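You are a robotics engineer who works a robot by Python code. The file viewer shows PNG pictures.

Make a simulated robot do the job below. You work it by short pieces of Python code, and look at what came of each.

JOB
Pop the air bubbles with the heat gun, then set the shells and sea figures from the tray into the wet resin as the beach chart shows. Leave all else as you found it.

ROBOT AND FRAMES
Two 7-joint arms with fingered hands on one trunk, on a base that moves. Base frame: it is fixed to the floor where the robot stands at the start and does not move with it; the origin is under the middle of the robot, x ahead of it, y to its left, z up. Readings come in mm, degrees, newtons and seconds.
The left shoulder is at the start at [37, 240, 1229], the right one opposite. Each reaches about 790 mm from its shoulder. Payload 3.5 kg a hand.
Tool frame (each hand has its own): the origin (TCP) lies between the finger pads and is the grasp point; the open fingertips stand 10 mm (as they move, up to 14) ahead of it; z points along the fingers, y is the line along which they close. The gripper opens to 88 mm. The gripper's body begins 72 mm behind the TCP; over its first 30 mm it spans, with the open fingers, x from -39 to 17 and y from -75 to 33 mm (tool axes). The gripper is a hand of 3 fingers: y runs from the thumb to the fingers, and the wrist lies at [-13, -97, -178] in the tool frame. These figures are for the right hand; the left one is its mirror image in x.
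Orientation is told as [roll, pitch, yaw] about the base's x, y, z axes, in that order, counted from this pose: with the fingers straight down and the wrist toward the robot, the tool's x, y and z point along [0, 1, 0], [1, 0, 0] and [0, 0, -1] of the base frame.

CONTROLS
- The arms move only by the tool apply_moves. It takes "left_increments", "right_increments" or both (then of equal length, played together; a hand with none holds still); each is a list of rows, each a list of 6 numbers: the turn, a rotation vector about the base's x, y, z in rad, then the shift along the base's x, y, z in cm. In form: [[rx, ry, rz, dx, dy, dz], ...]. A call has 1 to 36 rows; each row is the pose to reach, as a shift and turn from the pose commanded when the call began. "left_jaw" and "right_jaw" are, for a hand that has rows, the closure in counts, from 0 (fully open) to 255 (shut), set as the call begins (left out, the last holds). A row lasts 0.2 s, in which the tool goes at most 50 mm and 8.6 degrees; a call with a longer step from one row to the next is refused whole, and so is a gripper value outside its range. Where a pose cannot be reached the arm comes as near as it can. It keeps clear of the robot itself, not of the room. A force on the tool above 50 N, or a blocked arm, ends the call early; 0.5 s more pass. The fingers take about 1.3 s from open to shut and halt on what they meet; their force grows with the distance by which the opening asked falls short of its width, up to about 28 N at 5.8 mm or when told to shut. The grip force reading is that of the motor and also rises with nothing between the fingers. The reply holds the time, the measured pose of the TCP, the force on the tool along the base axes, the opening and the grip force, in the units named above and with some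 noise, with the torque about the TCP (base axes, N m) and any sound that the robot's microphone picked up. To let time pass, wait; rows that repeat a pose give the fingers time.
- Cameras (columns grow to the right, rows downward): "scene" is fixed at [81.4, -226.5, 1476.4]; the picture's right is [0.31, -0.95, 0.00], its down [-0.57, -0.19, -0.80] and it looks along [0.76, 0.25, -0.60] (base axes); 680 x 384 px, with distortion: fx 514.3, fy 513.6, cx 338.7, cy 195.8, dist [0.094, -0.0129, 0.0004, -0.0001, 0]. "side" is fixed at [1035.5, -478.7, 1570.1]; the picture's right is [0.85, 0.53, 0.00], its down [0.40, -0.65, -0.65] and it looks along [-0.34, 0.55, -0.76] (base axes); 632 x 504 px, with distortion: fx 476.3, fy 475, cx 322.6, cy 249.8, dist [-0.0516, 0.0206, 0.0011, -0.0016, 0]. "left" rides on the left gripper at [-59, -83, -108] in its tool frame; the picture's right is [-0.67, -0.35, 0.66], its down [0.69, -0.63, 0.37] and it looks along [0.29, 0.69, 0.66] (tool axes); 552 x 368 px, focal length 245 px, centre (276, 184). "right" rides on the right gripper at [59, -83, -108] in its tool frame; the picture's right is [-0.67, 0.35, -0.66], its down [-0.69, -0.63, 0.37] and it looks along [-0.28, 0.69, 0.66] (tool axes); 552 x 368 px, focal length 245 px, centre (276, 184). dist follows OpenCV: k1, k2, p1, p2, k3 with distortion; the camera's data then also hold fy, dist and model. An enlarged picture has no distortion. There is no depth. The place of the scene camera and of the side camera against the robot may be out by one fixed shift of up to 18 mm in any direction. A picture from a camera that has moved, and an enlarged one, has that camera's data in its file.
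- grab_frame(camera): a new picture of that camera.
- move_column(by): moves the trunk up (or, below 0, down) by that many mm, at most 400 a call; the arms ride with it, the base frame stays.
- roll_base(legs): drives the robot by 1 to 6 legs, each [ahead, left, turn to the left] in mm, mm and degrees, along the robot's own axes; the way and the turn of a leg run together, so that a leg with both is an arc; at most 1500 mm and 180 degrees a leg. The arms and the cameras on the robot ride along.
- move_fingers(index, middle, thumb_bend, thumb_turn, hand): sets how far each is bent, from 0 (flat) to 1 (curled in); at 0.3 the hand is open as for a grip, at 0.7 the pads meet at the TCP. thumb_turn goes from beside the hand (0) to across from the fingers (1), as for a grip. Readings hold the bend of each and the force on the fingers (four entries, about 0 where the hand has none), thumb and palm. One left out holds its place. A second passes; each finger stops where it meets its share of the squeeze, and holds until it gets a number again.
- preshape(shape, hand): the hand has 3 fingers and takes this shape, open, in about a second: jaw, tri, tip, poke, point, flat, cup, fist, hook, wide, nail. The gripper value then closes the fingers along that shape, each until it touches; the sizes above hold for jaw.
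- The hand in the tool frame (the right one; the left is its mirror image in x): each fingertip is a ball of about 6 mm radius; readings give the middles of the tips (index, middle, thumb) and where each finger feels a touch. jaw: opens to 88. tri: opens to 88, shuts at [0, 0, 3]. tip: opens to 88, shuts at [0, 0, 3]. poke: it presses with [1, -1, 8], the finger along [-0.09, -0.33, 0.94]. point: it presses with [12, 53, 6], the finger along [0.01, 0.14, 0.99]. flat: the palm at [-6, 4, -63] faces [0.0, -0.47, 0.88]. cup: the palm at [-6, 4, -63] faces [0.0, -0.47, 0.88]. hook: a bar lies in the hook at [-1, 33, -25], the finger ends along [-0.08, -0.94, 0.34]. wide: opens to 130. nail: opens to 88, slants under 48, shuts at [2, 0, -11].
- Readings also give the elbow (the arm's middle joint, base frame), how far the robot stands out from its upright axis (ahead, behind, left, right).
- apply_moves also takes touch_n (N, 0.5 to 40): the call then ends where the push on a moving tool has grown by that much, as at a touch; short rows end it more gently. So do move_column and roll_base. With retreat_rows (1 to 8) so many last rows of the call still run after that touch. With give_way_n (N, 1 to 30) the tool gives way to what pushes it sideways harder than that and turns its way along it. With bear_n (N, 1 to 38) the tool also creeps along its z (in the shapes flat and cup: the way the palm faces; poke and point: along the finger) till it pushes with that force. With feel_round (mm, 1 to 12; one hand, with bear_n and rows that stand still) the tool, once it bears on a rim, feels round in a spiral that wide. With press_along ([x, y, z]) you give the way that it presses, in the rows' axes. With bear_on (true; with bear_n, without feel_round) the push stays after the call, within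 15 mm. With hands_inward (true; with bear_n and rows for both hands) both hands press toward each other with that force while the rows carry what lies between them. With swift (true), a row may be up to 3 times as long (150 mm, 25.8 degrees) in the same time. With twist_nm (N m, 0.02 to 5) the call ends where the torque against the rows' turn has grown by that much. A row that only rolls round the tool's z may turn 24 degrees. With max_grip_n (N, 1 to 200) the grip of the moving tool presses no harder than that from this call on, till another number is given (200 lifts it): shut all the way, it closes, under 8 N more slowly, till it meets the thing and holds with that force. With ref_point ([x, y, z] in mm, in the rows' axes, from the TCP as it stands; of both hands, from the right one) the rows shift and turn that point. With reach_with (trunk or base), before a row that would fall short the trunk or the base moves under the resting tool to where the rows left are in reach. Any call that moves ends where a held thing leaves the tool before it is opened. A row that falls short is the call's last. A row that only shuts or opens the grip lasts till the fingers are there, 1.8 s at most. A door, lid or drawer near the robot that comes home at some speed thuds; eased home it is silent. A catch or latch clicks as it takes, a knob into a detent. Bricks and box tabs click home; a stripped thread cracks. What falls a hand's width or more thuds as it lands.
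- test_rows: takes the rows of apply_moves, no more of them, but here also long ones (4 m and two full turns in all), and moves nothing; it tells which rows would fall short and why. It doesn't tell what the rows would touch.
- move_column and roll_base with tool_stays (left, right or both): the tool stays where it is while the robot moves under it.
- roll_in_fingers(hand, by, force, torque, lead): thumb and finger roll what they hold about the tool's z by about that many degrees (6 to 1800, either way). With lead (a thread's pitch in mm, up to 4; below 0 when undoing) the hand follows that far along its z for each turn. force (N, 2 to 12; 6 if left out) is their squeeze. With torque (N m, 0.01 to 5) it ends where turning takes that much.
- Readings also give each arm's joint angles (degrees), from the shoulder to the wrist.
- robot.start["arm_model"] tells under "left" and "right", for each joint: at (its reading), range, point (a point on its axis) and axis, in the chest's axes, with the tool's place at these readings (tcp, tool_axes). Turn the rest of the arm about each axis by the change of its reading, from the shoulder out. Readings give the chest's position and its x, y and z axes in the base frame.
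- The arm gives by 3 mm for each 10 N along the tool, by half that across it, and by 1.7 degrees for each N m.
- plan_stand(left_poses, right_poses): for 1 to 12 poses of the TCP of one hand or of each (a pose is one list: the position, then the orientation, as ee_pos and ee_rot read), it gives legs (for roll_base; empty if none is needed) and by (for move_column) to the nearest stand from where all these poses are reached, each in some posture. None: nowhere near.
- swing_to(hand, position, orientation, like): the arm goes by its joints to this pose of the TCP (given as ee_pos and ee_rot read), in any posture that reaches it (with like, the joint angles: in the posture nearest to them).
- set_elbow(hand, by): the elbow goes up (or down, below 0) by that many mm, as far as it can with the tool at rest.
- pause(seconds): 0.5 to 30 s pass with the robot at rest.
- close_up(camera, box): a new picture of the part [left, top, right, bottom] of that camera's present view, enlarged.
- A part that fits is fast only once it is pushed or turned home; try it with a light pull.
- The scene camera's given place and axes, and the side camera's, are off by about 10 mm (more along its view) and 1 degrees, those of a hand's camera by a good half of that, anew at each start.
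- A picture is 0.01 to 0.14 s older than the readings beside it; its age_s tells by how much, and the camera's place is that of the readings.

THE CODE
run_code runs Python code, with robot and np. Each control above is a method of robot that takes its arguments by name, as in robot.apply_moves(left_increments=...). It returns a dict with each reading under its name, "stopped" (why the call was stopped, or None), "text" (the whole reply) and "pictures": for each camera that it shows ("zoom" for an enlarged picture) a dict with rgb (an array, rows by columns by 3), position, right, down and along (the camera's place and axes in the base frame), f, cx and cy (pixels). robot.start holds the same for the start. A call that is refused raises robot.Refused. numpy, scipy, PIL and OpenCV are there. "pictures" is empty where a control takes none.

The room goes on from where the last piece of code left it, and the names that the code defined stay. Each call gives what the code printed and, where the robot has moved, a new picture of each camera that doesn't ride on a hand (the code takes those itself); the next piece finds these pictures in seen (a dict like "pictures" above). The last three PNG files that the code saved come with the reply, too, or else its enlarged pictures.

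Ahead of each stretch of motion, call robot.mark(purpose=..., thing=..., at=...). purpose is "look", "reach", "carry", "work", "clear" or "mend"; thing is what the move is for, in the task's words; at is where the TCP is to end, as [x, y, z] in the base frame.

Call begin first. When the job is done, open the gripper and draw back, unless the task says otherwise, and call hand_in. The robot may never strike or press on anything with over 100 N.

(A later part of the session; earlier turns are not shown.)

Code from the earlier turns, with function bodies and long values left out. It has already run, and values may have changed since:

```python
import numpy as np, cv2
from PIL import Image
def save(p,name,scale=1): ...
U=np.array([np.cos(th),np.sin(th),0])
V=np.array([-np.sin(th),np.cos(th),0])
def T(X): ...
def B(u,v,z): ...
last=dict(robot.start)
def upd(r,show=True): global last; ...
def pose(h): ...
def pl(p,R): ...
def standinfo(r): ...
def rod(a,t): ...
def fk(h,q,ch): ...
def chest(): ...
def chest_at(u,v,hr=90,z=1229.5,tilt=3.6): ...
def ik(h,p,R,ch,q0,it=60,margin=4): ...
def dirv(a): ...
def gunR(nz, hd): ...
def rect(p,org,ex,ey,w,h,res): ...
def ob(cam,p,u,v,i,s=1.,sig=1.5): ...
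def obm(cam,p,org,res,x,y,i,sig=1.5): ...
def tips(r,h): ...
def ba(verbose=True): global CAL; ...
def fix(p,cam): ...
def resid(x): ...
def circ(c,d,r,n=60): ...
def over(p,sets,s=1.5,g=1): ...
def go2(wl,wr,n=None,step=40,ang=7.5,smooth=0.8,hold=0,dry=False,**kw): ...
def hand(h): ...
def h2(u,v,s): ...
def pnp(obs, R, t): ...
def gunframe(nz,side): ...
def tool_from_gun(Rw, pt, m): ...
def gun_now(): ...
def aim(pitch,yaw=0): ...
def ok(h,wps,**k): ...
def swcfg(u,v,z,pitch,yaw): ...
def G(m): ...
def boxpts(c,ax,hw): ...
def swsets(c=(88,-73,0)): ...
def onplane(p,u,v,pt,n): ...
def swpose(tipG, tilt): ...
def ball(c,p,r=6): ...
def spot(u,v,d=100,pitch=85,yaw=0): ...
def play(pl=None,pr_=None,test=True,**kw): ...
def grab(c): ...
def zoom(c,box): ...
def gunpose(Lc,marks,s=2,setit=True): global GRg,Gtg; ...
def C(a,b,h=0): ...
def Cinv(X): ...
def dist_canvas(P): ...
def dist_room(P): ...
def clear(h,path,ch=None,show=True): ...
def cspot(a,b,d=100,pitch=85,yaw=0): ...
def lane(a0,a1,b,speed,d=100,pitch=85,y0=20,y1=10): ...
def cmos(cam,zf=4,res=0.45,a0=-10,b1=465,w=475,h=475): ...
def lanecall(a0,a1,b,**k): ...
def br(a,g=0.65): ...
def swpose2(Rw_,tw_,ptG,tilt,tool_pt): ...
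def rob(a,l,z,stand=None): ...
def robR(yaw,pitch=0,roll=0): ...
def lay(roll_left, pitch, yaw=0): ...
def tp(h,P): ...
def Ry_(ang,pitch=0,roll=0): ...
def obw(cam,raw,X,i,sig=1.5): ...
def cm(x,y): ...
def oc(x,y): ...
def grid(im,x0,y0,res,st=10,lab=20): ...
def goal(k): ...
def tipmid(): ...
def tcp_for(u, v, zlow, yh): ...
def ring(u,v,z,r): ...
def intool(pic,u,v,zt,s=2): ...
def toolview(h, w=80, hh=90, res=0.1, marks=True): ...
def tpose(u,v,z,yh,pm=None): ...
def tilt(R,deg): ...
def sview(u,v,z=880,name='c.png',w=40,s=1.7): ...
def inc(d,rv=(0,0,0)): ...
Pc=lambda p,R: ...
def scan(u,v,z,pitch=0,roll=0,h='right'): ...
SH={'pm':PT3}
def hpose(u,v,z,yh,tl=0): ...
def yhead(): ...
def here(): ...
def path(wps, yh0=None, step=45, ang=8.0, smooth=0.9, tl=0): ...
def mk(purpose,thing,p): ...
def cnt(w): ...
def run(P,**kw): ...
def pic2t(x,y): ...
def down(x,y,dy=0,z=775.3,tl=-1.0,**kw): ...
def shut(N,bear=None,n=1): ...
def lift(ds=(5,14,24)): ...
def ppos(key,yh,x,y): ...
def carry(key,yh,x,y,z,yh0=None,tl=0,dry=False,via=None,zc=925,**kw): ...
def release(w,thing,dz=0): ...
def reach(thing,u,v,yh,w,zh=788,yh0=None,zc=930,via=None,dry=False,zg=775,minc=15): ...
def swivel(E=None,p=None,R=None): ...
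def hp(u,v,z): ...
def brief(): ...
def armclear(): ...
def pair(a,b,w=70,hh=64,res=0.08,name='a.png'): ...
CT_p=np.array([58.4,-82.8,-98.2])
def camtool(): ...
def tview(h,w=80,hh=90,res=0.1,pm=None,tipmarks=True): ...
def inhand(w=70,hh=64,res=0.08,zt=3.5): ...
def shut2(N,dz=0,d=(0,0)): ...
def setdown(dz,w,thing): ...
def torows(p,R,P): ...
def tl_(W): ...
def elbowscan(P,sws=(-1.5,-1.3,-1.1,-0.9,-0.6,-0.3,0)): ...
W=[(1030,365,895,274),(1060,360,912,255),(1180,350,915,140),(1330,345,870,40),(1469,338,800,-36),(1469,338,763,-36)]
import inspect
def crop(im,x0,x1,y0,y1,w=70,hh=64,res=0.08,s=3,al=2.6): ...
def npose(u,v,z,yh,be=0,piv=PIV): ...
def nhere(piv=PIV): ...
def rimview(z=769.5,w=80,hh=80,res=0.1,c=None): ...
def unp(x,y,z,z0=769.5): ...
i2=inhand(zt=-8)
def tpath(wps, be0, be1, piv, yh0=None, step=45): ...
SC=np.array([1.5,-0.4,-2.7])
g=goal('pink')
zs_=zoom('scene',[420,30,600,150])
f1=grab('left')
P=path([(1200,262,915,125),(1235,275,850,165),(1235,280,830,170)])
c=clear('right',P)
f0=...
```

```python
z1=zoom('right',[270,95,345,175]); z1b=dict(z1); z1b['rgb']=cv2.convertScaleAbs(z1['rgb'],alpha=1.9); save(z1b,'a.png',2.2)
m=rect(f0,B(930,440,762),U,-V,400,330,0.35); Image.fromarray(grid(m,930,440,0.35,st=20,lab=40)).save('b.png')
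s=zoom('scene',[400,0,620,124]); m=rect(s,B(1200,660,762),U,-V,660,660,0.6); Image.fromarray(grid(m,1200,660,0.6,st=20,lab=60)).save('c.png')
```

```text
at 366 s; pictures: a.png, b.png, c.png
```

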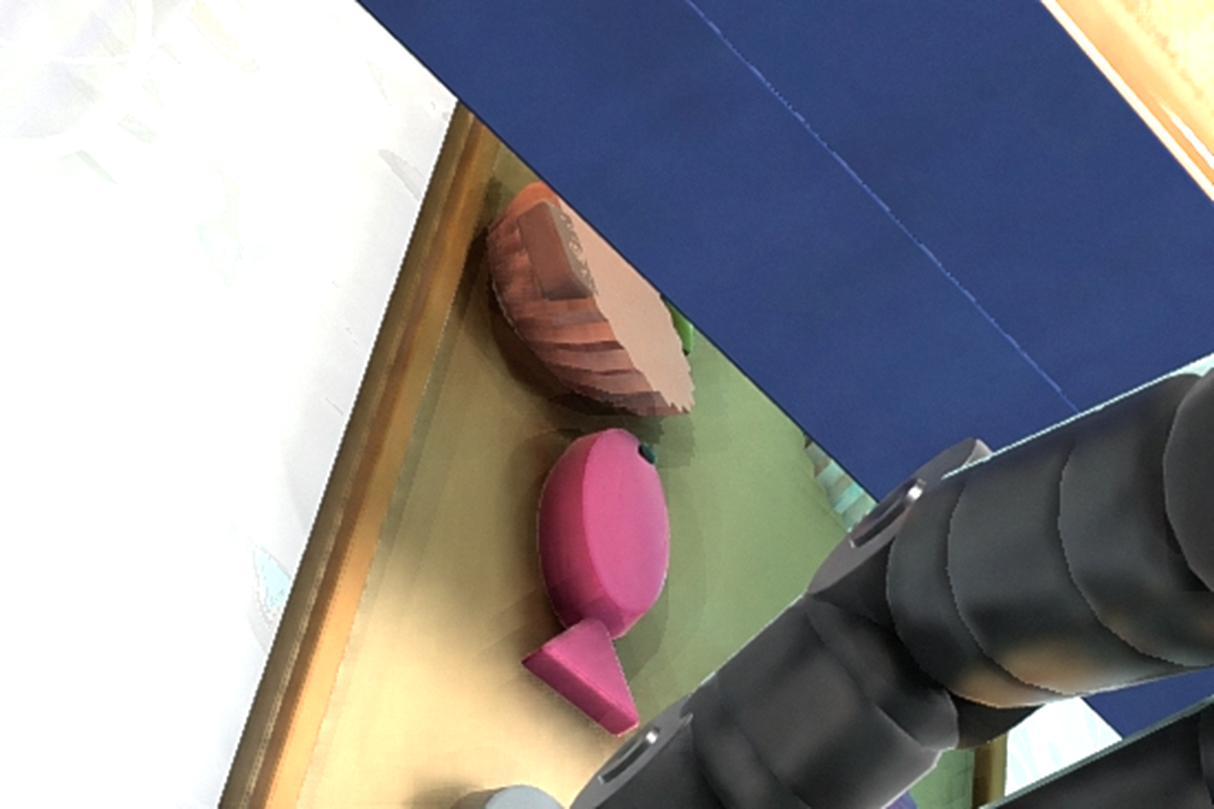

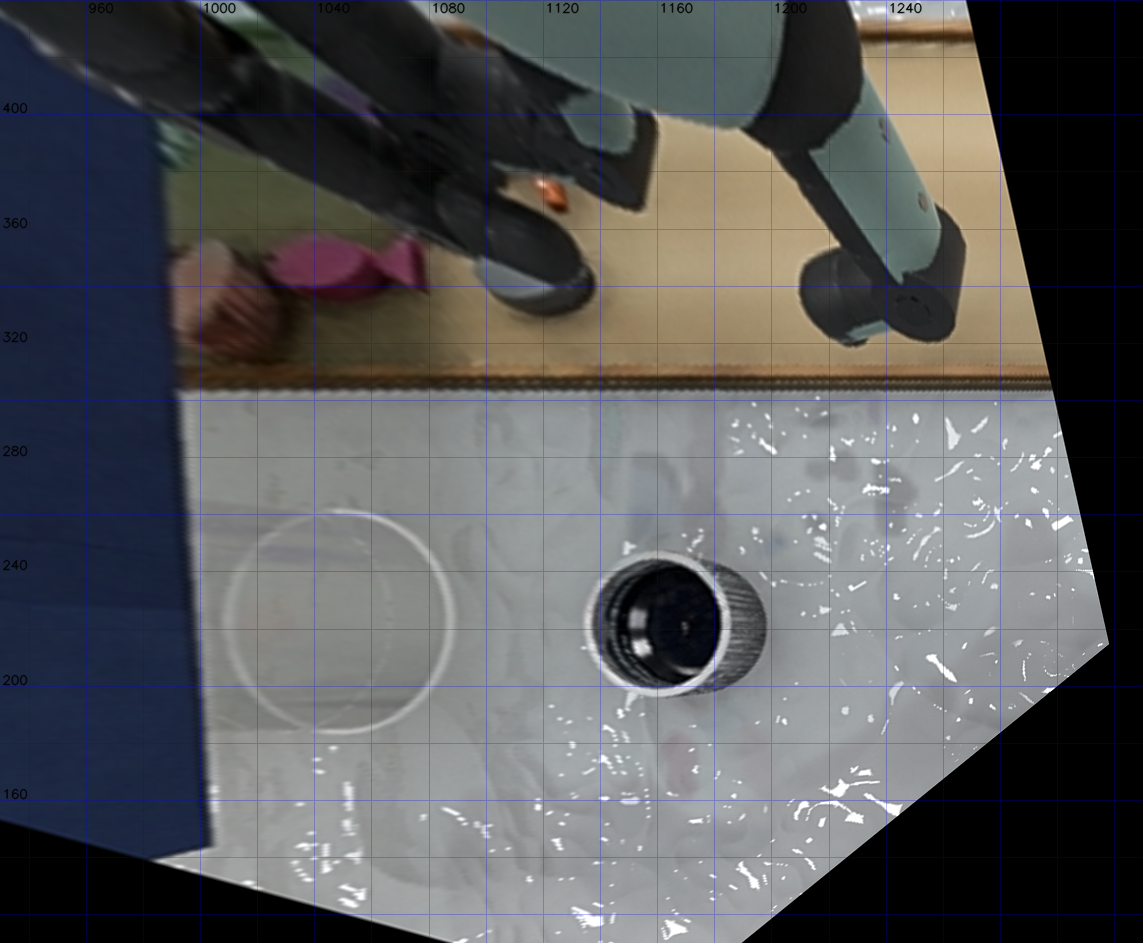

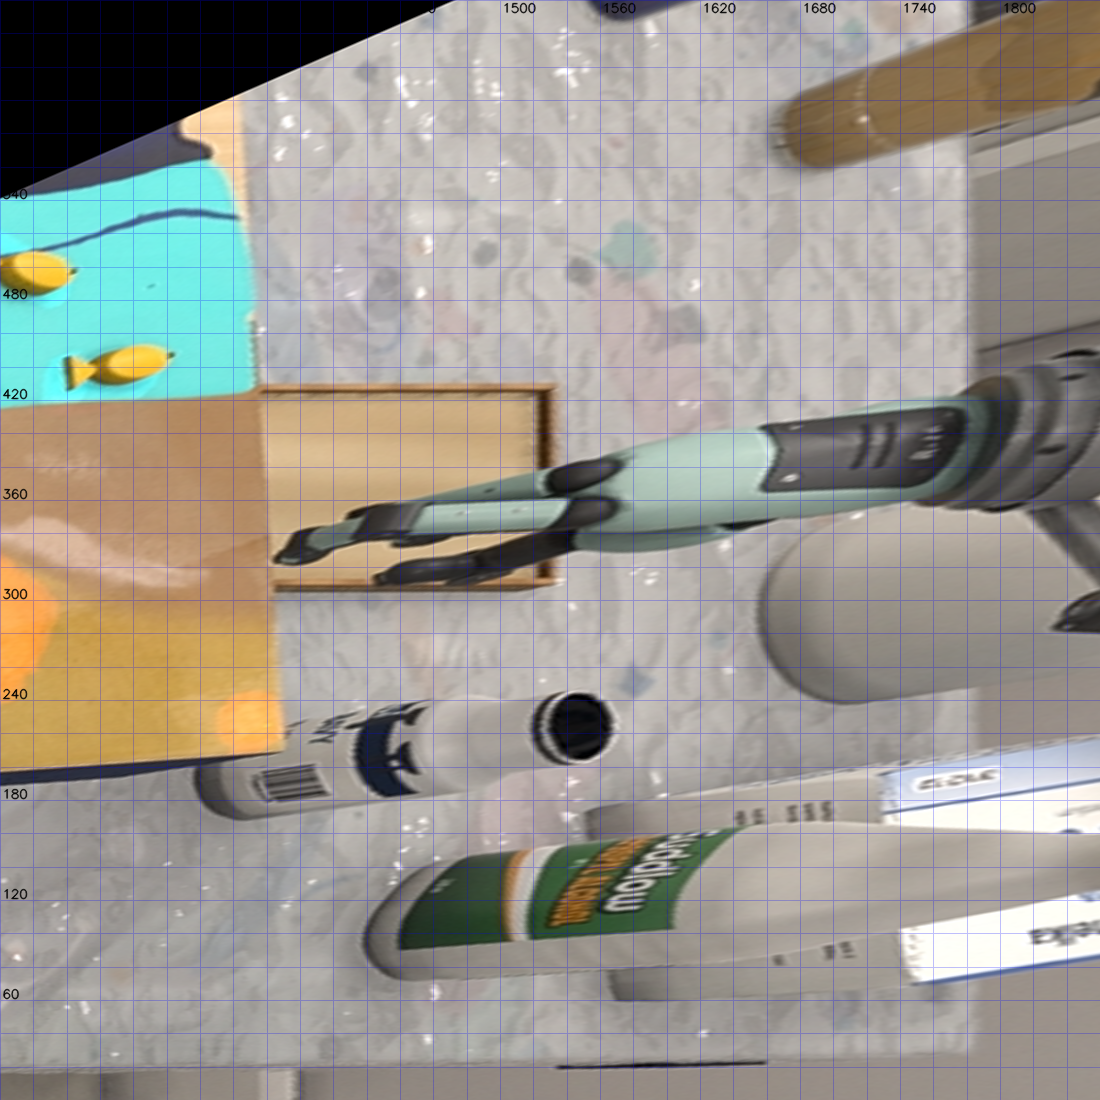

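```python
import time; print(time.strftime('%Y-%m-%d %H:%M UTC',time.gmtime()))
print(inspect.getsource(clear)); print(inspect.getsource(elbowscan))
def traypose(rc,rho,s,t):
    a=np.radians(rho); return (rc[0]+s*np.cos(a)-t*np.sin(a), rc[1]+s*np.sin(a)+t*np.cos(a))
RC0=(945,305)
pull=[((945+d,305+dv),rho) for d,dv,rho in ((0,0,0),(12,0,0.8),(40,0,2.8),(72,0,5),(104,0,6.8),(136,0,7.8),(158,0,8),(165,0,8))]
for rc,rho in pull:
    fc=traypose(rc,rho,577,0); 
    ss=np.linspace(0,577,200); d=min(np.hypot(*(np.array(traypose(rc,rho,s,0))-(1712,297)))-57 for s in ss)
    print(np.round(traypose(rc,rho,273,59.5)),np.round(fc),round(d))
W=[(*traypose(rc,rho,273,59.5),757,90+rho) for rc,rho in pull]
P=[hpose(1225,340,815,110),hpose(1218,364,790,90)]+[hpose(*w) for w in W]
clear('right',P); print(tp('right',P)); elbowscan(P[2:],(-30,-50,-70,-90))
```

```text
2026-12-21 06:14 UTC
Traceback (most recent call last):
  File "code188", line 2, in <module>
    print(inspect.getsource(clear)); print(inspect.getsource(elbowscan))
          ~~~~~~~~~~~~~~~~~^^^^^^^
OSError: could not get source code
at 366 s; pictures: none, as the robot has not moved
```

```python
def traypose(rc,rho,s,t):
    a=np.radians(rho); return (rc[0]+s*np.cos(a)-t*np.sin(a), rc[1]+s*np.sin(a)+t*np.cos(a))
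RC0=(945,305)
pull=[((945+d,305+dv),rho) for d,dv,rho in ((0,0,0),(12,0,0.8),(40,0,2.8),(72,0,5),(104,0,6.8),(136,0,7.8),(158,0,8),(165,0,8))]
for rc,rho in pull:
    fc=traypose(rc,rho,577,0); 
    ss=np.linspace(0,577,200); d=min(np.hypot(*(np.array(traypose(rc,rho,s,0))-(1712,297)))-57 for s in ss)
    print(np.round(traypose(rc,rho,273,59.5)),np.round(fc),round(d))
W=[(*traypose(rc,rho,273,59.5),757,90+rho) for rc,rho in pull]
P=[hpose(1225,340,815,110),hpose(1218,364,790,90)]+[hpose(*w) for w in W]
clear('right',P); print(tp('right',P)); print(elbowscan(P[2:],(-30,-50,-70,-90)))
print(last['right_joint angles'],[ (j['range']) for j in robot.start['arm_model']['right']['joints']] if 'joints' in robot.start['arm_model']['right'] else robot.start['arm_model']['right'].keys())
```

```text
[1218.  364.] [1522.  305.] 133
[1229.  368.] [1534.  313.] 122
[1255.  378.] [1561.  333.] 98
[1284.  388.] [1592.  355.] 77
[1313.  396.] [1622.  373.] 61
[1343.  401.] [1653.  383.] 48
[1365.  402.] [1674.  385.] 39
[1372.  402.] [1681.  385.] 36
right {'wrist': (70, 'navy', 5), 'flange': (73, 'table', 2), 'cam': (28, 'canvas', 2), 'knuckles': (41, 'table', 2), 'forearm(low elbow)': (34, 'sprayh1', 9), 'elbow(low)': (48, 'sprayh1', 9)}
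every row is in reach
{-1719: (66, 'canvas', 0), -2865: (46, 'canvas', 0), -4011: (39, 'sprayh1', 7), -5157: (58, 'sprayh2', 7)}
None
[-33.1, 60.6, 15.5, 90.3, 122.4, -61.5, -57.3] dict_keys(['at', 'range', 'point', 'axis', 'slides', 'tcp', 'tool_axes'])
at 366 s; pictures: scene, side
```

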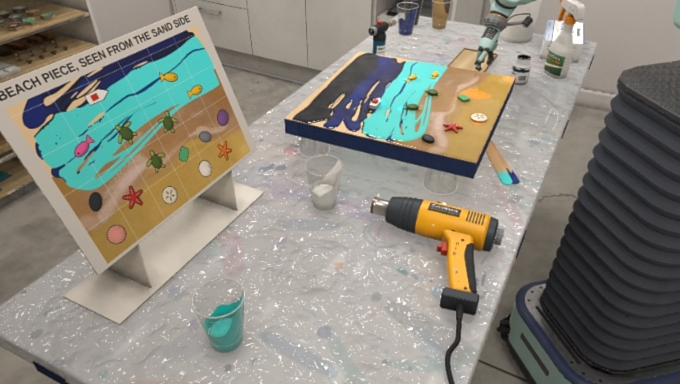

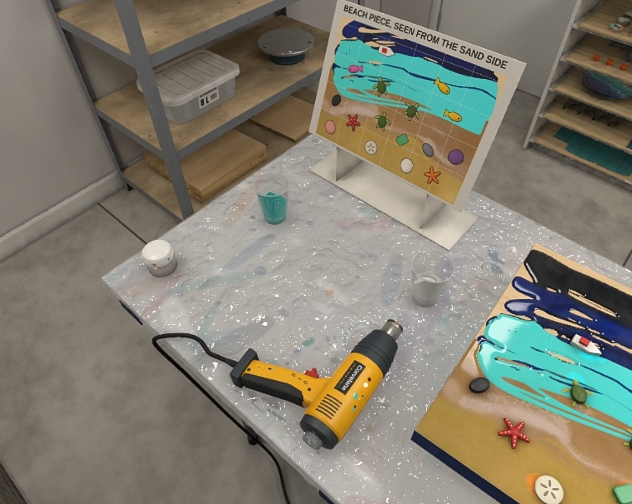

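```python
mk('reach','tray',hpose(1218,364,757,90)[0])
r=upd(robot.preshape(shape='wide',hand='right')); brief()
P=path([(1228,330,822,120),(1218,364,800,92),(1218,364,778,90)])
print(len(P)); run(P,right_jaw=0); print(armclear())
def tview2(h,w=100,hh=170,res=0.2,box=(150,60,400,360)):
    z=zoom('right',list(box)); Rr0=camtool()[1]; pr=np.array(z['position'])-Rr0@CT_p
    c=pr+Rr0@SH['pm']; c[2]=h+(pr[2]-pose('right')[0][2])*0.5; ex=-Rr0[:,0]; ey=-Rr0[:,1]
    org=c-ex*w/2-ey*hh/2; im=grid(rect(z,org,ex,ey,w,hh,res),-w/2,hh/2,res,st=5,lab=10)
    for t in last['right_fingertips']:
        q=pr+Rr0@(np.array(t)+np.array([0.6,-0.6,0]))-org; cv2.circle(im,(int(q@ex/res),int(q@ey/res)),int(6/res),(255,0,0),1,cv2.LINE_AA)
    return im
Image.fromarray(tview2(769.5,w=140,res=0.17)).save('a.png')
```

```text
t 367.2 stopped None
at [1233.7  281.3  829.5] 170.0 {'wrist_force': [-0.1, -0.1, 0.0], 'width': 127.4, 'grasp_force': 0.1, 'finger forces': [0.0, 0.1, 0.0, 0.1, 0.0, 0.0], 'fingertips': [[6.0, 70.0, -12.2], [-9.0, 67.3, -10.0], [-0.2, -68.8, -11.9]], 'touch': [[1.9, 19.1, -9.1], None, [1.6, -20.6, -5.6]]}
  elbow (-92, array([1422.,   30., 1120.]), 450)
12
t 370.1 stopped None
at [1218.8  363.7  777.1] 90.1 {'wrist_force': [0.2, -0.1, -0.4], 'width': 129.5, 'grasp_force': 0.0, 'finger forces': [0.0, 0.0, 0.0, 0.0, 0.1, 0.0], 'fingertips': [[6.0, 70.0, -12.2], [-9.1, 71.3, -11.4], [0.3, -70.6, -12.6]], 'touch': [[1.9, 19.1, -9.1], None, [1.6, -20.6, -5.6]]}
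  elbow (-67, array([1359.,   23., 1028.]), 445)
{'sprayh1': 52}
at 370 s; pictures: scene, side, a.png
```

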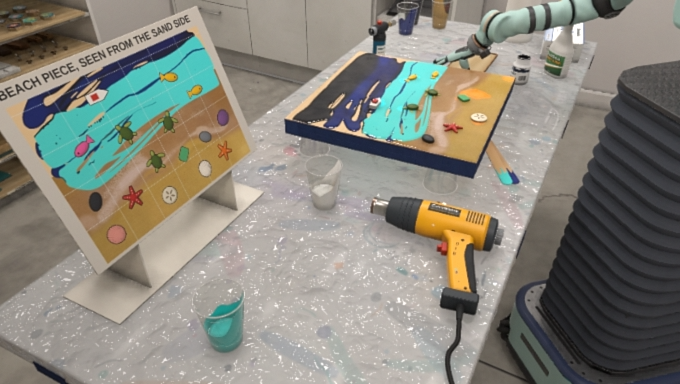

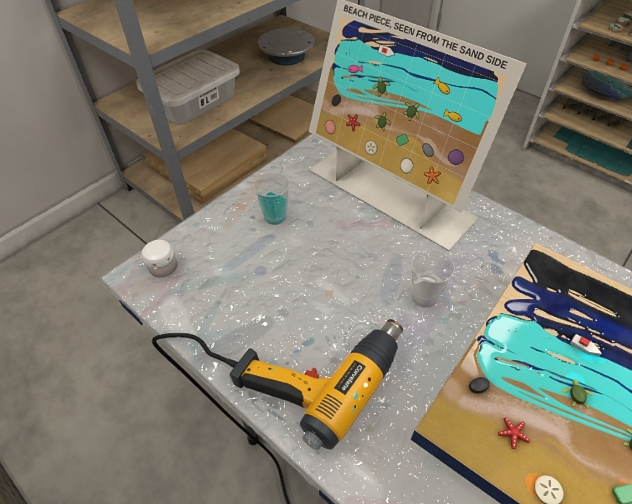

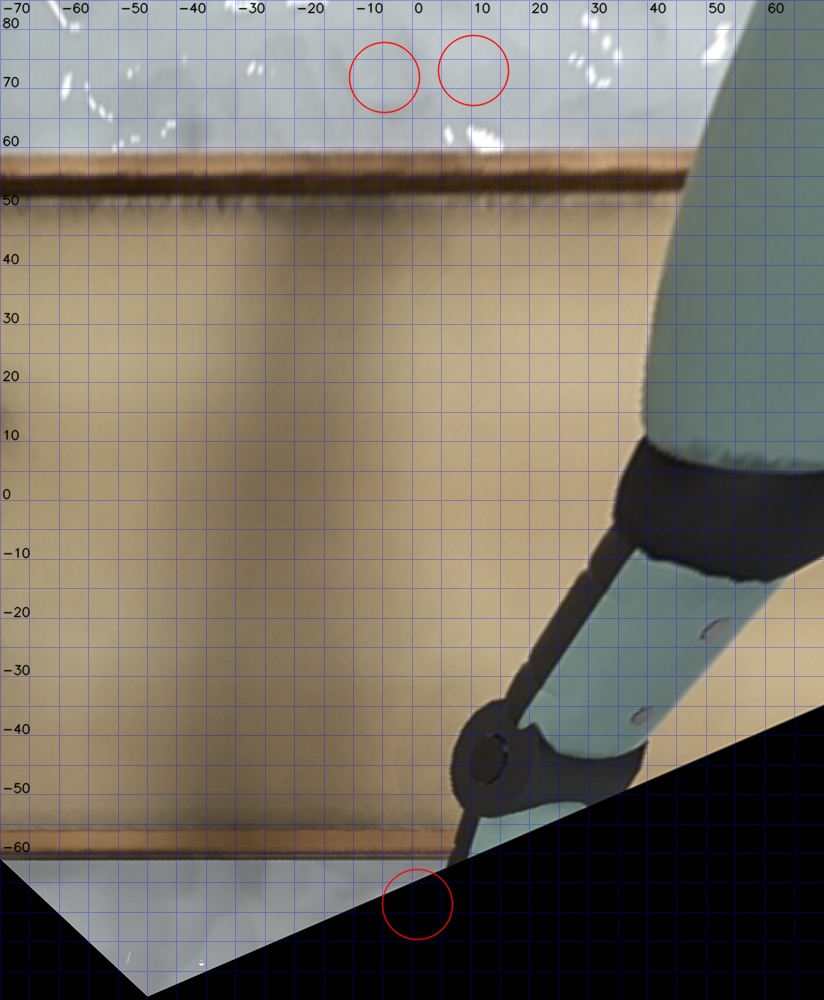

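```python
u,v,z=here()
run([hpose(u,v-2.2,zz,90) for zz in (770,762,758.5)])
shut(11,n=1)
Image.fromarray(tview2(769.5,w=140,res=0.17)).save('a.png'); print(last['right_torque'])
```

```text
t 371.0 stopped None
at [1219.5  360.2  758.6] 90.3 {'wrist_force': [-0.3, 0.7, -0.8], 'width': 129.5, 'grasp_force': 0.0, 'finger forces': [0.0, 0.1, 0.0, 0.0, 0.1, 0.0], 'fingertips': [[6.0, 70.0, -12.2], [-9.1, 71.3, -11.4], [0.3, -70.6, -12.6]], 'touch': [[1.9, 19.1, -9.1], None, [1.6, -20.6, -5.6]]}
  elbow (-66, array([1353.,   17., 1018.]), 453)
t 372.3 stopped None
at [1218.2  361.3  762.1] 90.2 {'wrist_force': [0.9, 1.7, 5.1], 'width': 121.1, 'grasp_force': 11.9, 'finger forces': [5.5, 3.1, 0.0, 0.1, 6.1, 0.0], 'fingertips': [[5.6, 64.8, -8.2], [-8.5, 64.6, -6.8], [-0.3, -64.9, -7.6]], 'touch': [[4.9, 60.7, -9.8], [-9.0, 61.0, -6.1], [-0.6, -59.0, -9.7]]}
  elbow (-66, array([1352.,   19., 1020.]), 453)
[-0.1, 0.03, -0.04]
at 372 s; pictures: scene, side, a.png
```

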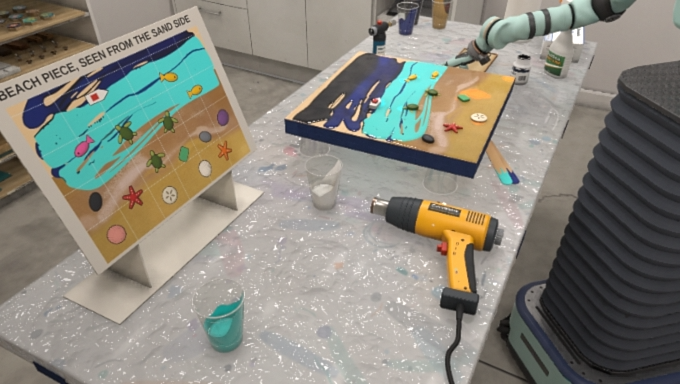

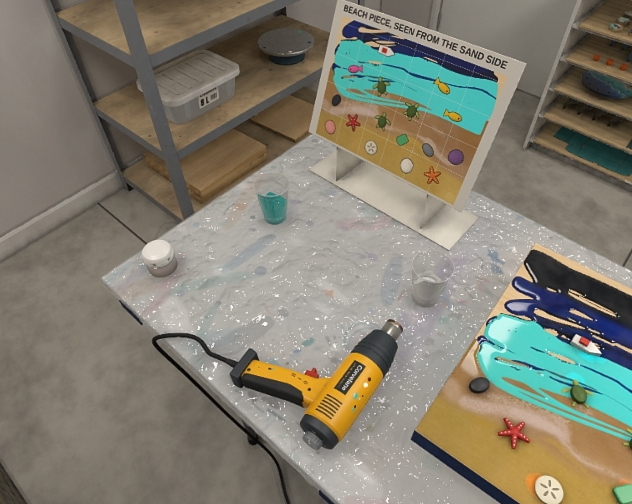

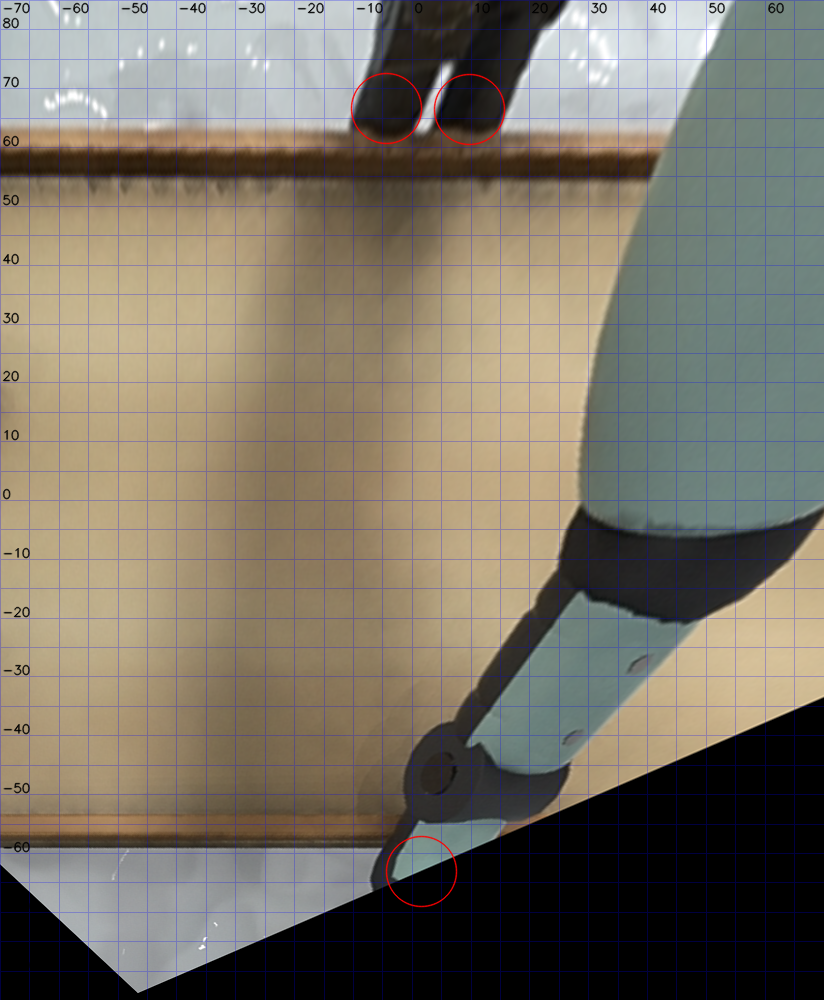

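```python
u,v,z=here(); S0_,T0_=u-945,v-305; y0=yhead()
def pullrows(lst): return [hpose(*traypose((945+d,305+dv),rho,S0_,T0_),z,y0+rho) for d,dv,rho in lst]
P=pullrows([(5,0,0.3),(18,0,1.2),(36,0,2.5),(54,0,3.8),(66,0,4.6),(72,0,5)])
mk('work','tray',pullrows([(165,0,8)])[0][0]); run(P); print(armclear(),last['right_torque'])
def traymap(name='c.png'):
    s=zoom('scene',[400,0,620,124]); m=rect(s,B(1300,600,765),U,-V,560,400,0.5); Image.fromarray(grid(m,1300,600,0.5,st=20,lab=40)).save(name)
traymap(); Image.fromarray(tview2(769.5,w=140,res=0.17)).save('a.png')
```

```text
t 374.0 stopped None
at [1283.   384.8  762.1] 95.0 {'wrist_force': [-2.9, -0.4, 6.3], 'width': 116.4, 'grasp_force': 11.3, 'finger forces': [5.8, 2.1, 0.1, 0.1, 10.7, 0.0], 'fingertips': [[6.7, 62.9, -7.6], [-8.8, 63.6, -4.9], [2.8, -65.4, -8.3]], 'touch': [[5.2, 60.3, -7.4], [-7.6, 57.5, -4.7], [0.8, -60.8, -7.2]]}
  elbow (-81, array([1378.,   39., 1060.]), 490)
{'sprayh1': 38, 'sprayh2': 55} [-0.38, 0.04, -0.19]
at 374 s; pictures: scene, side, c.png, a.png
```

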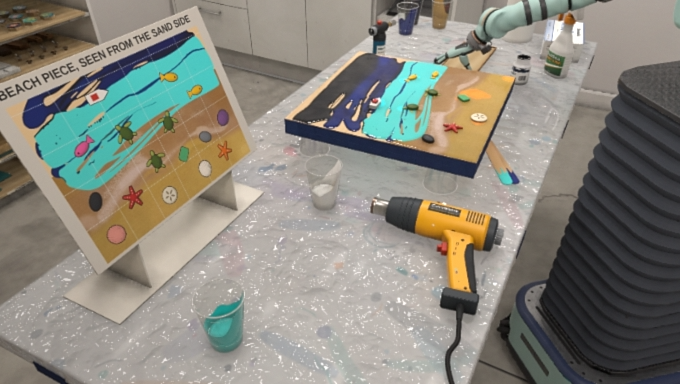

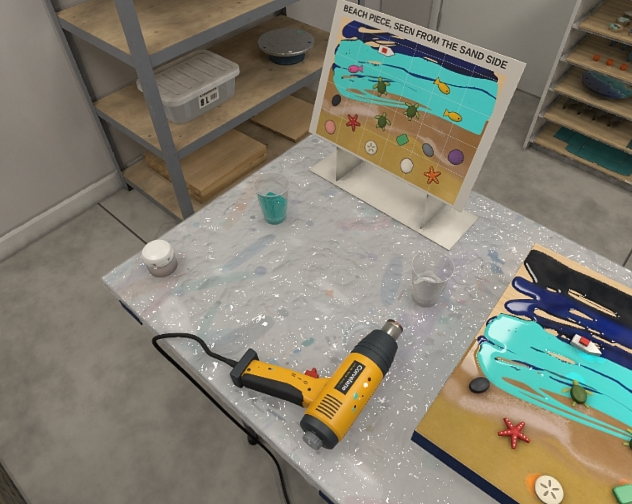

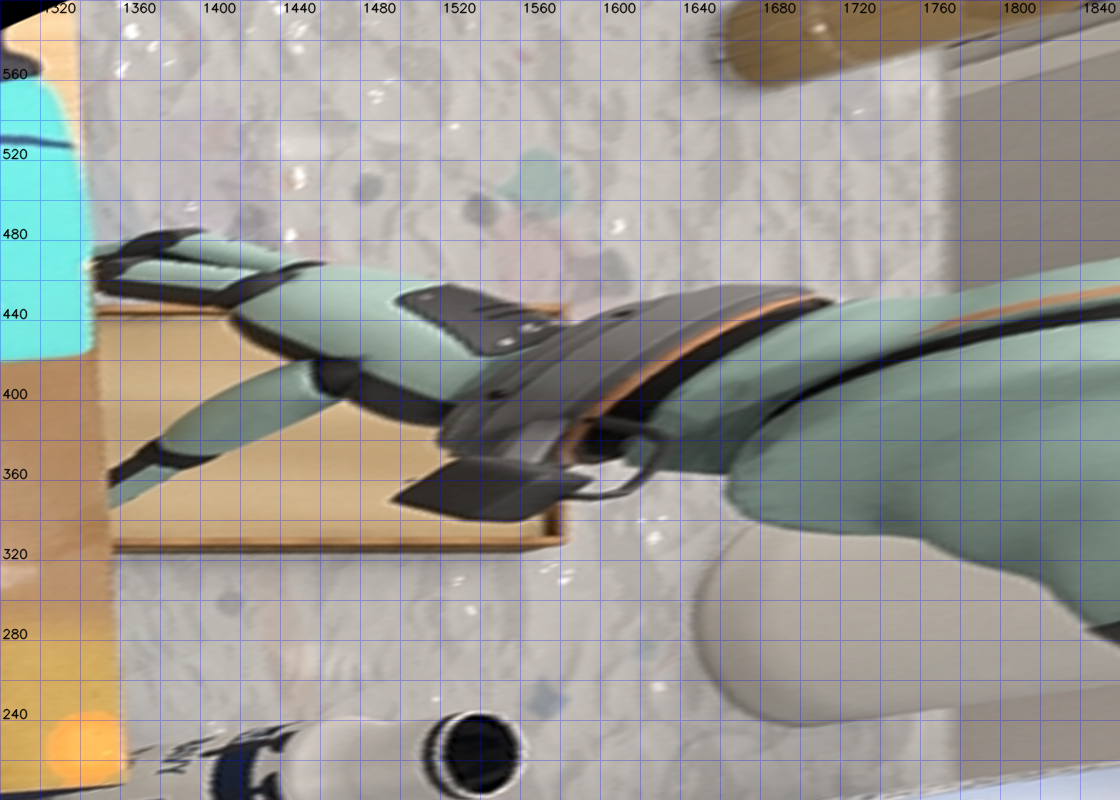

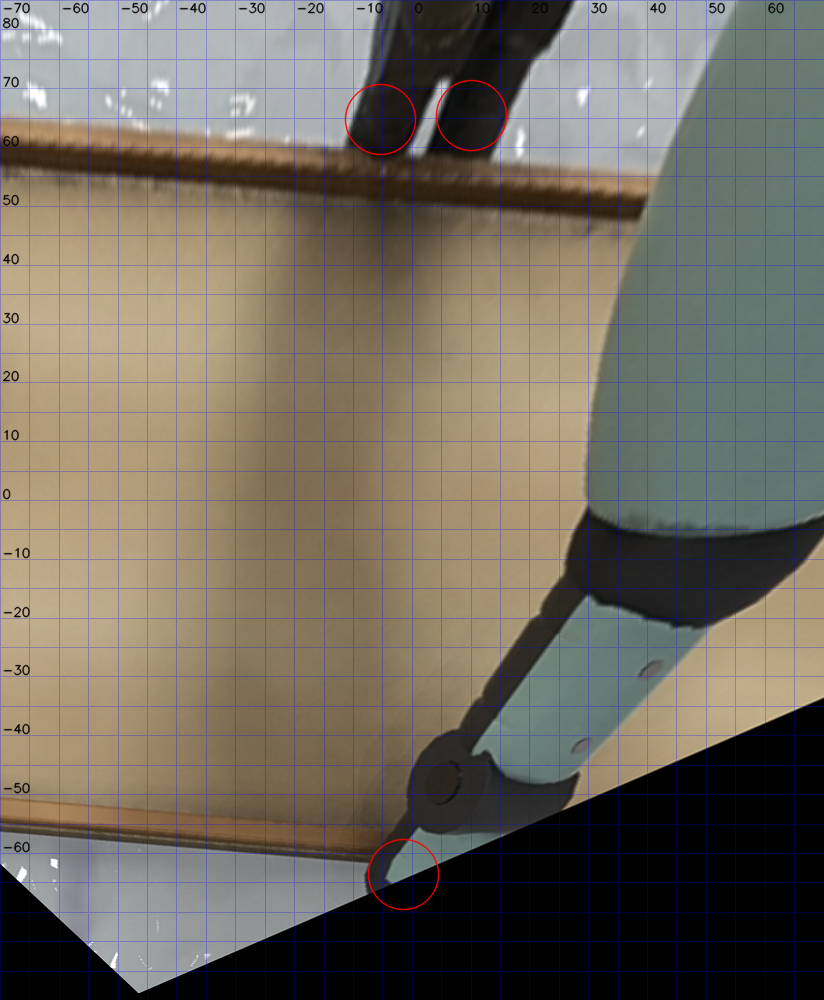

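```python
u,v,z=here(); y1=yhead()
P=[hpose(u+a,v+b,z,y1+c) for a,b,c in ((6,3,0.3),(22,11,0.8),(42,20,1.2),(62,28,1.5),(82,32,1.5),(98,34,1.0),(106,34,0),(108,34,-1.5))]
clear('right',P)
mk('work','tray',P[-1][0]); run(P); print(armclear(),last['right_torque'])
traymap(); Image.fromarray(tview2(769.5,w=140,res=0.17)).save('a.png')
f0=grab('right'); m=rect(f0,B(1100,520,767),U,-V,330,200,0.3); Image.fromarray(grid(m,1100,520,0.3,st=10,lab=20)).save('b.png')
```

```text
right {'wrist': (72, 'navy', 0), 'flange': (77, 'navy', 0), 'cam': (90, 'navy', 4), 'knuckles': (46, 'table', 0), 'forearm(low elbow)': (43, 'sprayh1', 7), 'elbow(low)': (52, 'sprayh1', 7)}
t 375.9 stopped None
at [1392.2  419.8  762.8] 93.9 {'wrist_force': [-2.6, 0.7, 7.9], 'width': 117.8, 'grasp_force': 11.0, 'finger forces': [5.7, 2.0, 0.0, 0.0, 9.8, 0.0], 'fingertips': [[6.4, 63.3, -6.9], [-8.2, 63.0, -6.1], [-1.0, -65.6, -8.2]], 'touch': [[7.9, 60.1, -7.4], [-7.1, 59.0, -6.4], [-1.2, -61.0, -6.6]]}
  elbow (-93, array([1371.,   81., 1087.]), 557)
{'sprayh1': 48, 'sprayh2': 46, 'sprayh3': 52} [-0.3, 0.05, -0.01]
at 376 s; pictures: scene, side, c.png, a.png, b.png
```

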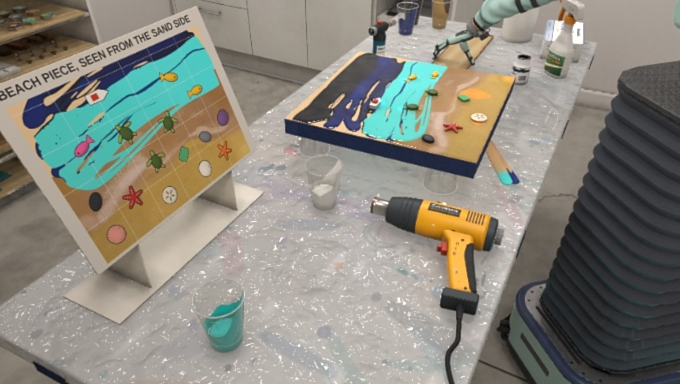

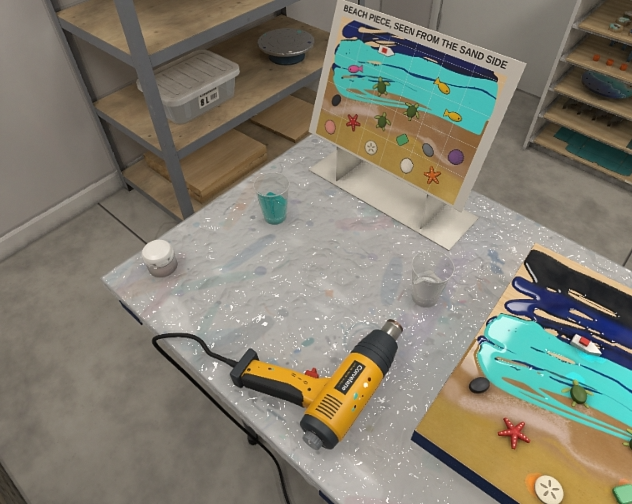

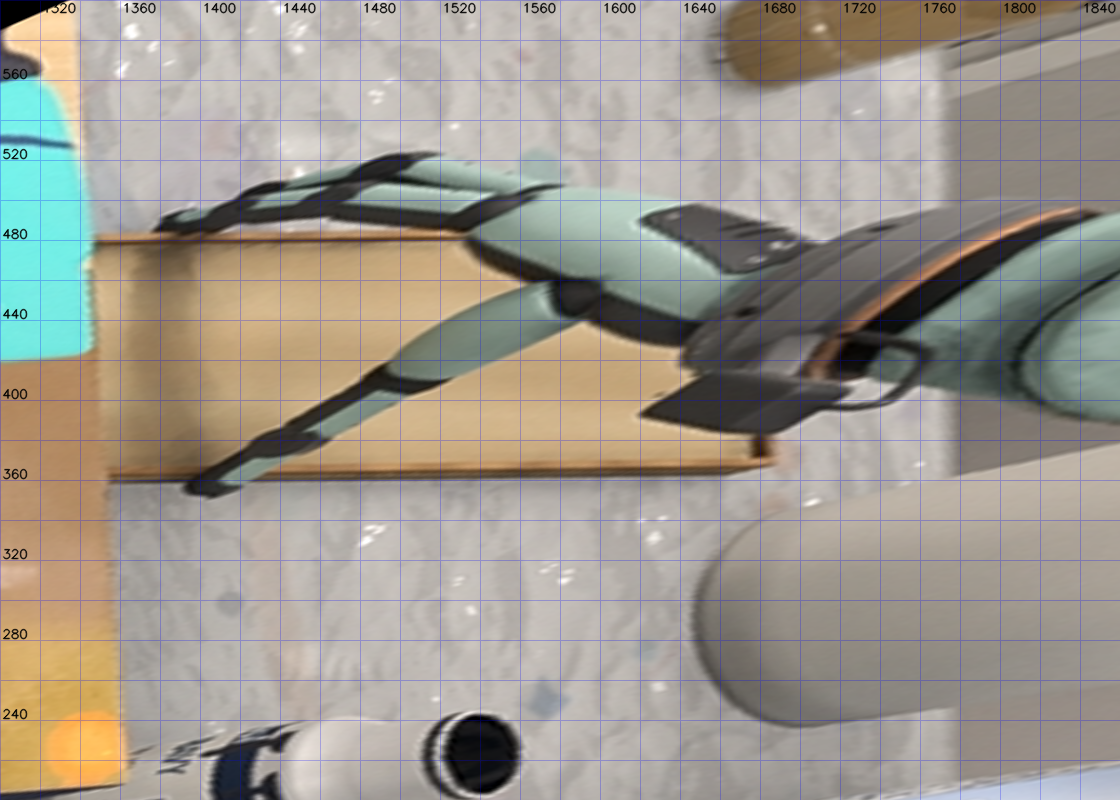

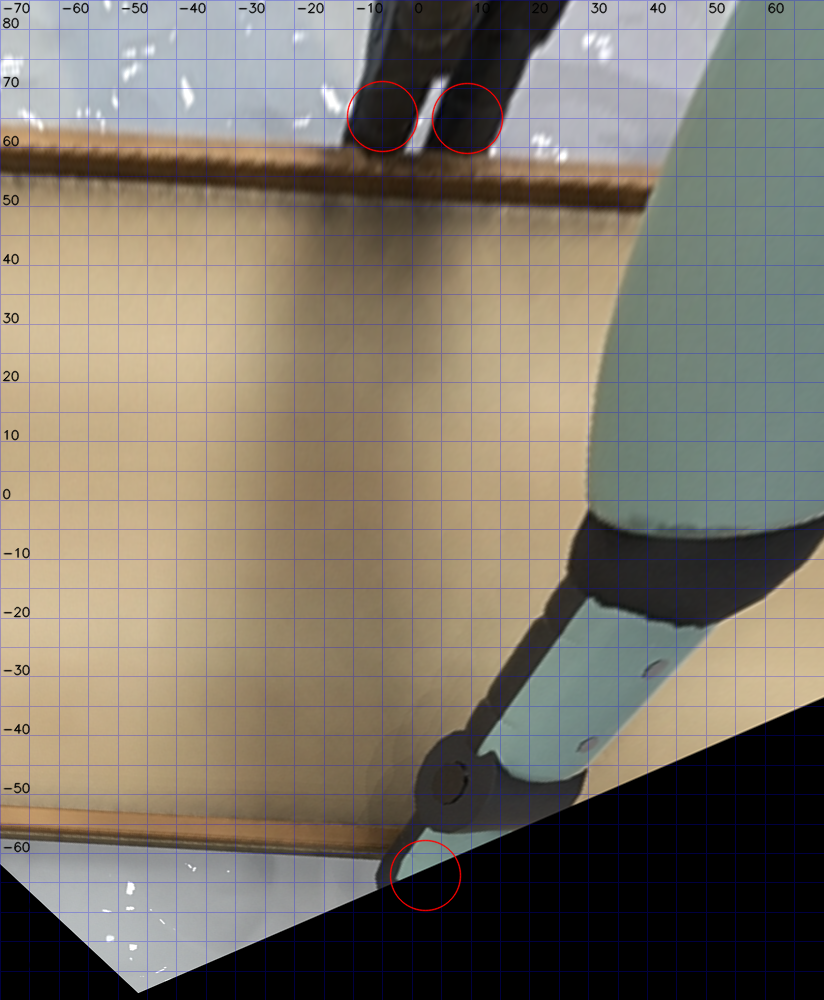

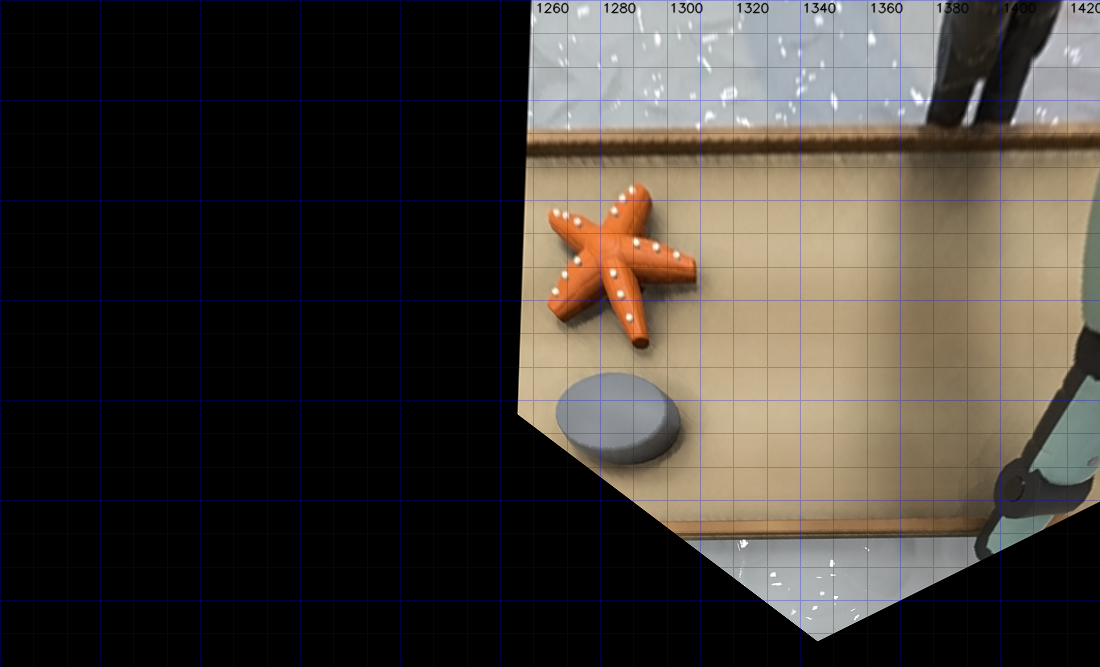

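```python
u,v,z=here(); y1=yhead()
a=np.radians(121-90); su,sv=1287+4.8*np.cos(a),441+4.8*np.sin(a)
mk('clear','tray',hpose(u,v,790,y1)[0])
run([hpose(u,v,z+1,y1),hpose(u,v,z+9,y1),hpose(u-15,v+3,z+28,y1+4),hpose(u-45,v+10,z+44,y1+11),hpose(u-72,v+17,z+50,y1+18),hpose(su+12,sv-2,z+50,y1+23)],right_jaw=0)
mk('reach','orange starfish',hpose(su,sv,776,121)[0])
r=upd(robot.preshape(shape='tip',hand='right')); brief()
run([hpose(su+7,sv-1,808,119),hpose(su+2,sv,802,121),hpose(su,sv,796,121),hpose(su,sv,791,121),hpose(su,sv,789,121)],right_jaw=cnt(25))
print(armclear()); Image.fromarray(tview(771)).save('a.png')
```

```text
t 377.6 stopped None
at [1302.8  441.3  808.8] 116.9 {'wrist_force': [-0.1, 0.1, 0.0], 'width': 129.1, 'grasp_force': 0.0, 'finger forces': [0.0, 0.1, 0.0, 0.0, 0.0, 0.0], 'fingertips': [[5.2, 70.1, -12.9], [-9.2, 70.3, -10.1], [0.2, -70.7, -12.8]], 'touch': [[7.9, 60.1, -7.4], [-7.1, 59.0, -6.4], [-1.2, -61.0, -6.6]]}
  elbow (-84, array([1367.,   98., 1095.]), 539)
t 378.5 stopped None
at [1303.   441.2  808.6] 116.8 {'wrist_force': [0.2, -0.5, -0.1], 'width': 87.9, 'grasp_force': 0.0, 'finger forces': [0.0, 0.1, 0.0, 0.0, 0.1, 0.0], 'fingertips': [[-0.5, 50.0, 0.9], [-8.2, -3.0, -38.5], [0.5, -51.8, 1.2]], 'touch': [[7.9, 60.1, -7.4], [-7.1, 59.0, -6.4], [-1.2, -61.0, -6.6]]}
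  elbow (-84, array([1367.,   98., 1095.]), 539)
t 380.4 stopped None
at [1292.2  443.2  789.2] 121.0 {'wrist_force': [0.5, -0.3, 0.0], 'width': 24.0, 'grasp_force': 0.0, 'finger forces': [0.0, 0.0, 0.1, 0.1, 0.0, 0.0], 'fingertips': [[0.9, 14.0, 2.6], [-7.0, -3.6, -40.9], [0.4, -13.7, 1.5]], 'touch': [[7.9, 60.1, -7.4], [-7.1, 59.0, -6.4], [-1.2, -61.0, -6.6]]}
  elbow (-80, array([1348.,  103., 1081.]), 550)
{}
at 380 s; pictures: scene, side, a.png
```

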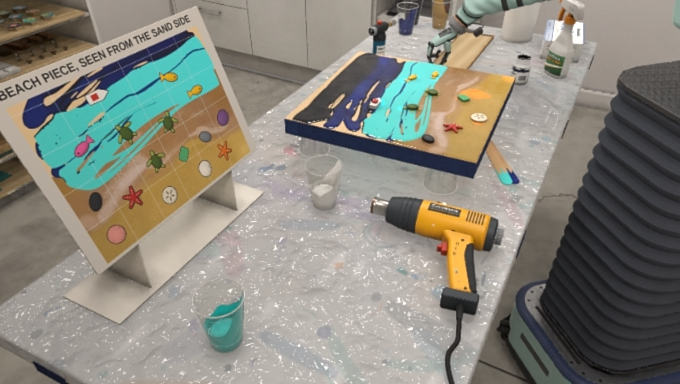

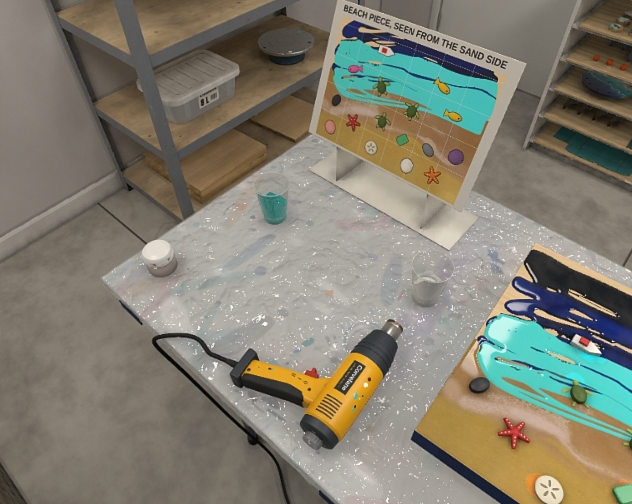

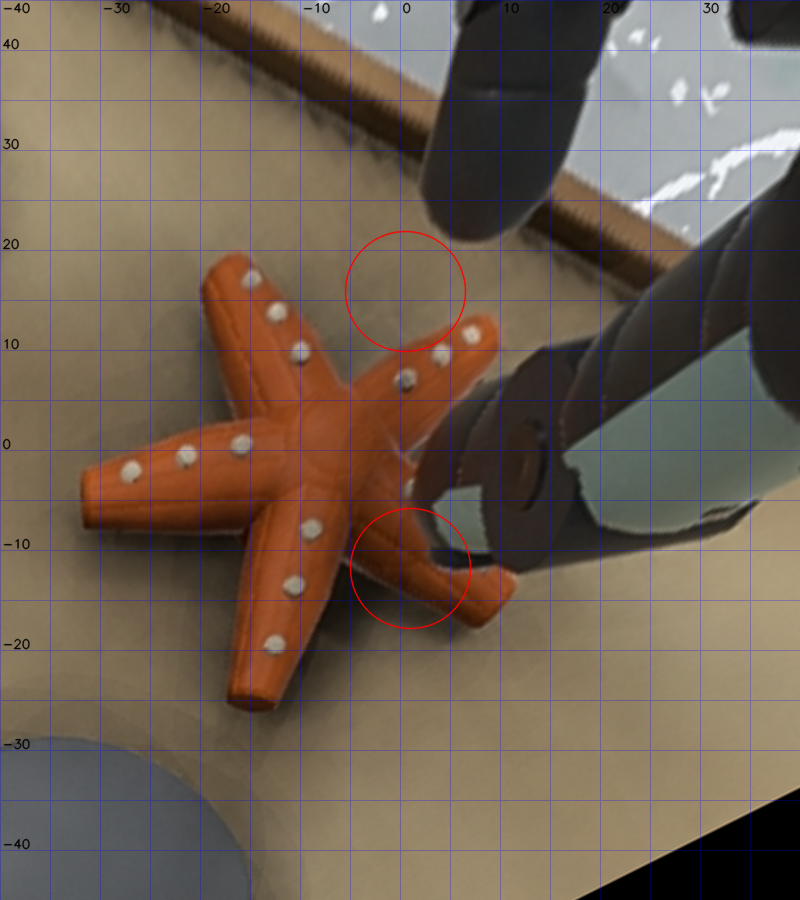

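```python
u,v=pic2t(-3.9,-3.5); yh=yhead()+3.7
run([hpose(u,v,z,yh,-1.0) for z in (788,786,783.5)],right_jaw=cnt(33))
Image.fromarray(tview(771)).save('a.png')
```

```text
t 381.3 stopped None
at [1291.6  438.3  783.8] 124.9 {'wrist_force': [-0.2, -0.3, 0.2], 'width': 32.1, 'grasp_force': 0.0, 'finger forces': [0.0, 0.1, 0.1, 0.0, 0.0, 0.1], 'fingertips': [[0.4, 21.8, 4.4], [-7.1, -3.1, -39.4], [0.1, -23.6, 1.8]], 'touch': [[7.9, 60.1, -7.4], [-7.1, 59.0, -6.4], [-1.2, -61.0, -6.6]]}
  elbow (-79, array([1350.,   99., 1074.]), 553)
at 381 s; pictures: scene, side, a.png
```

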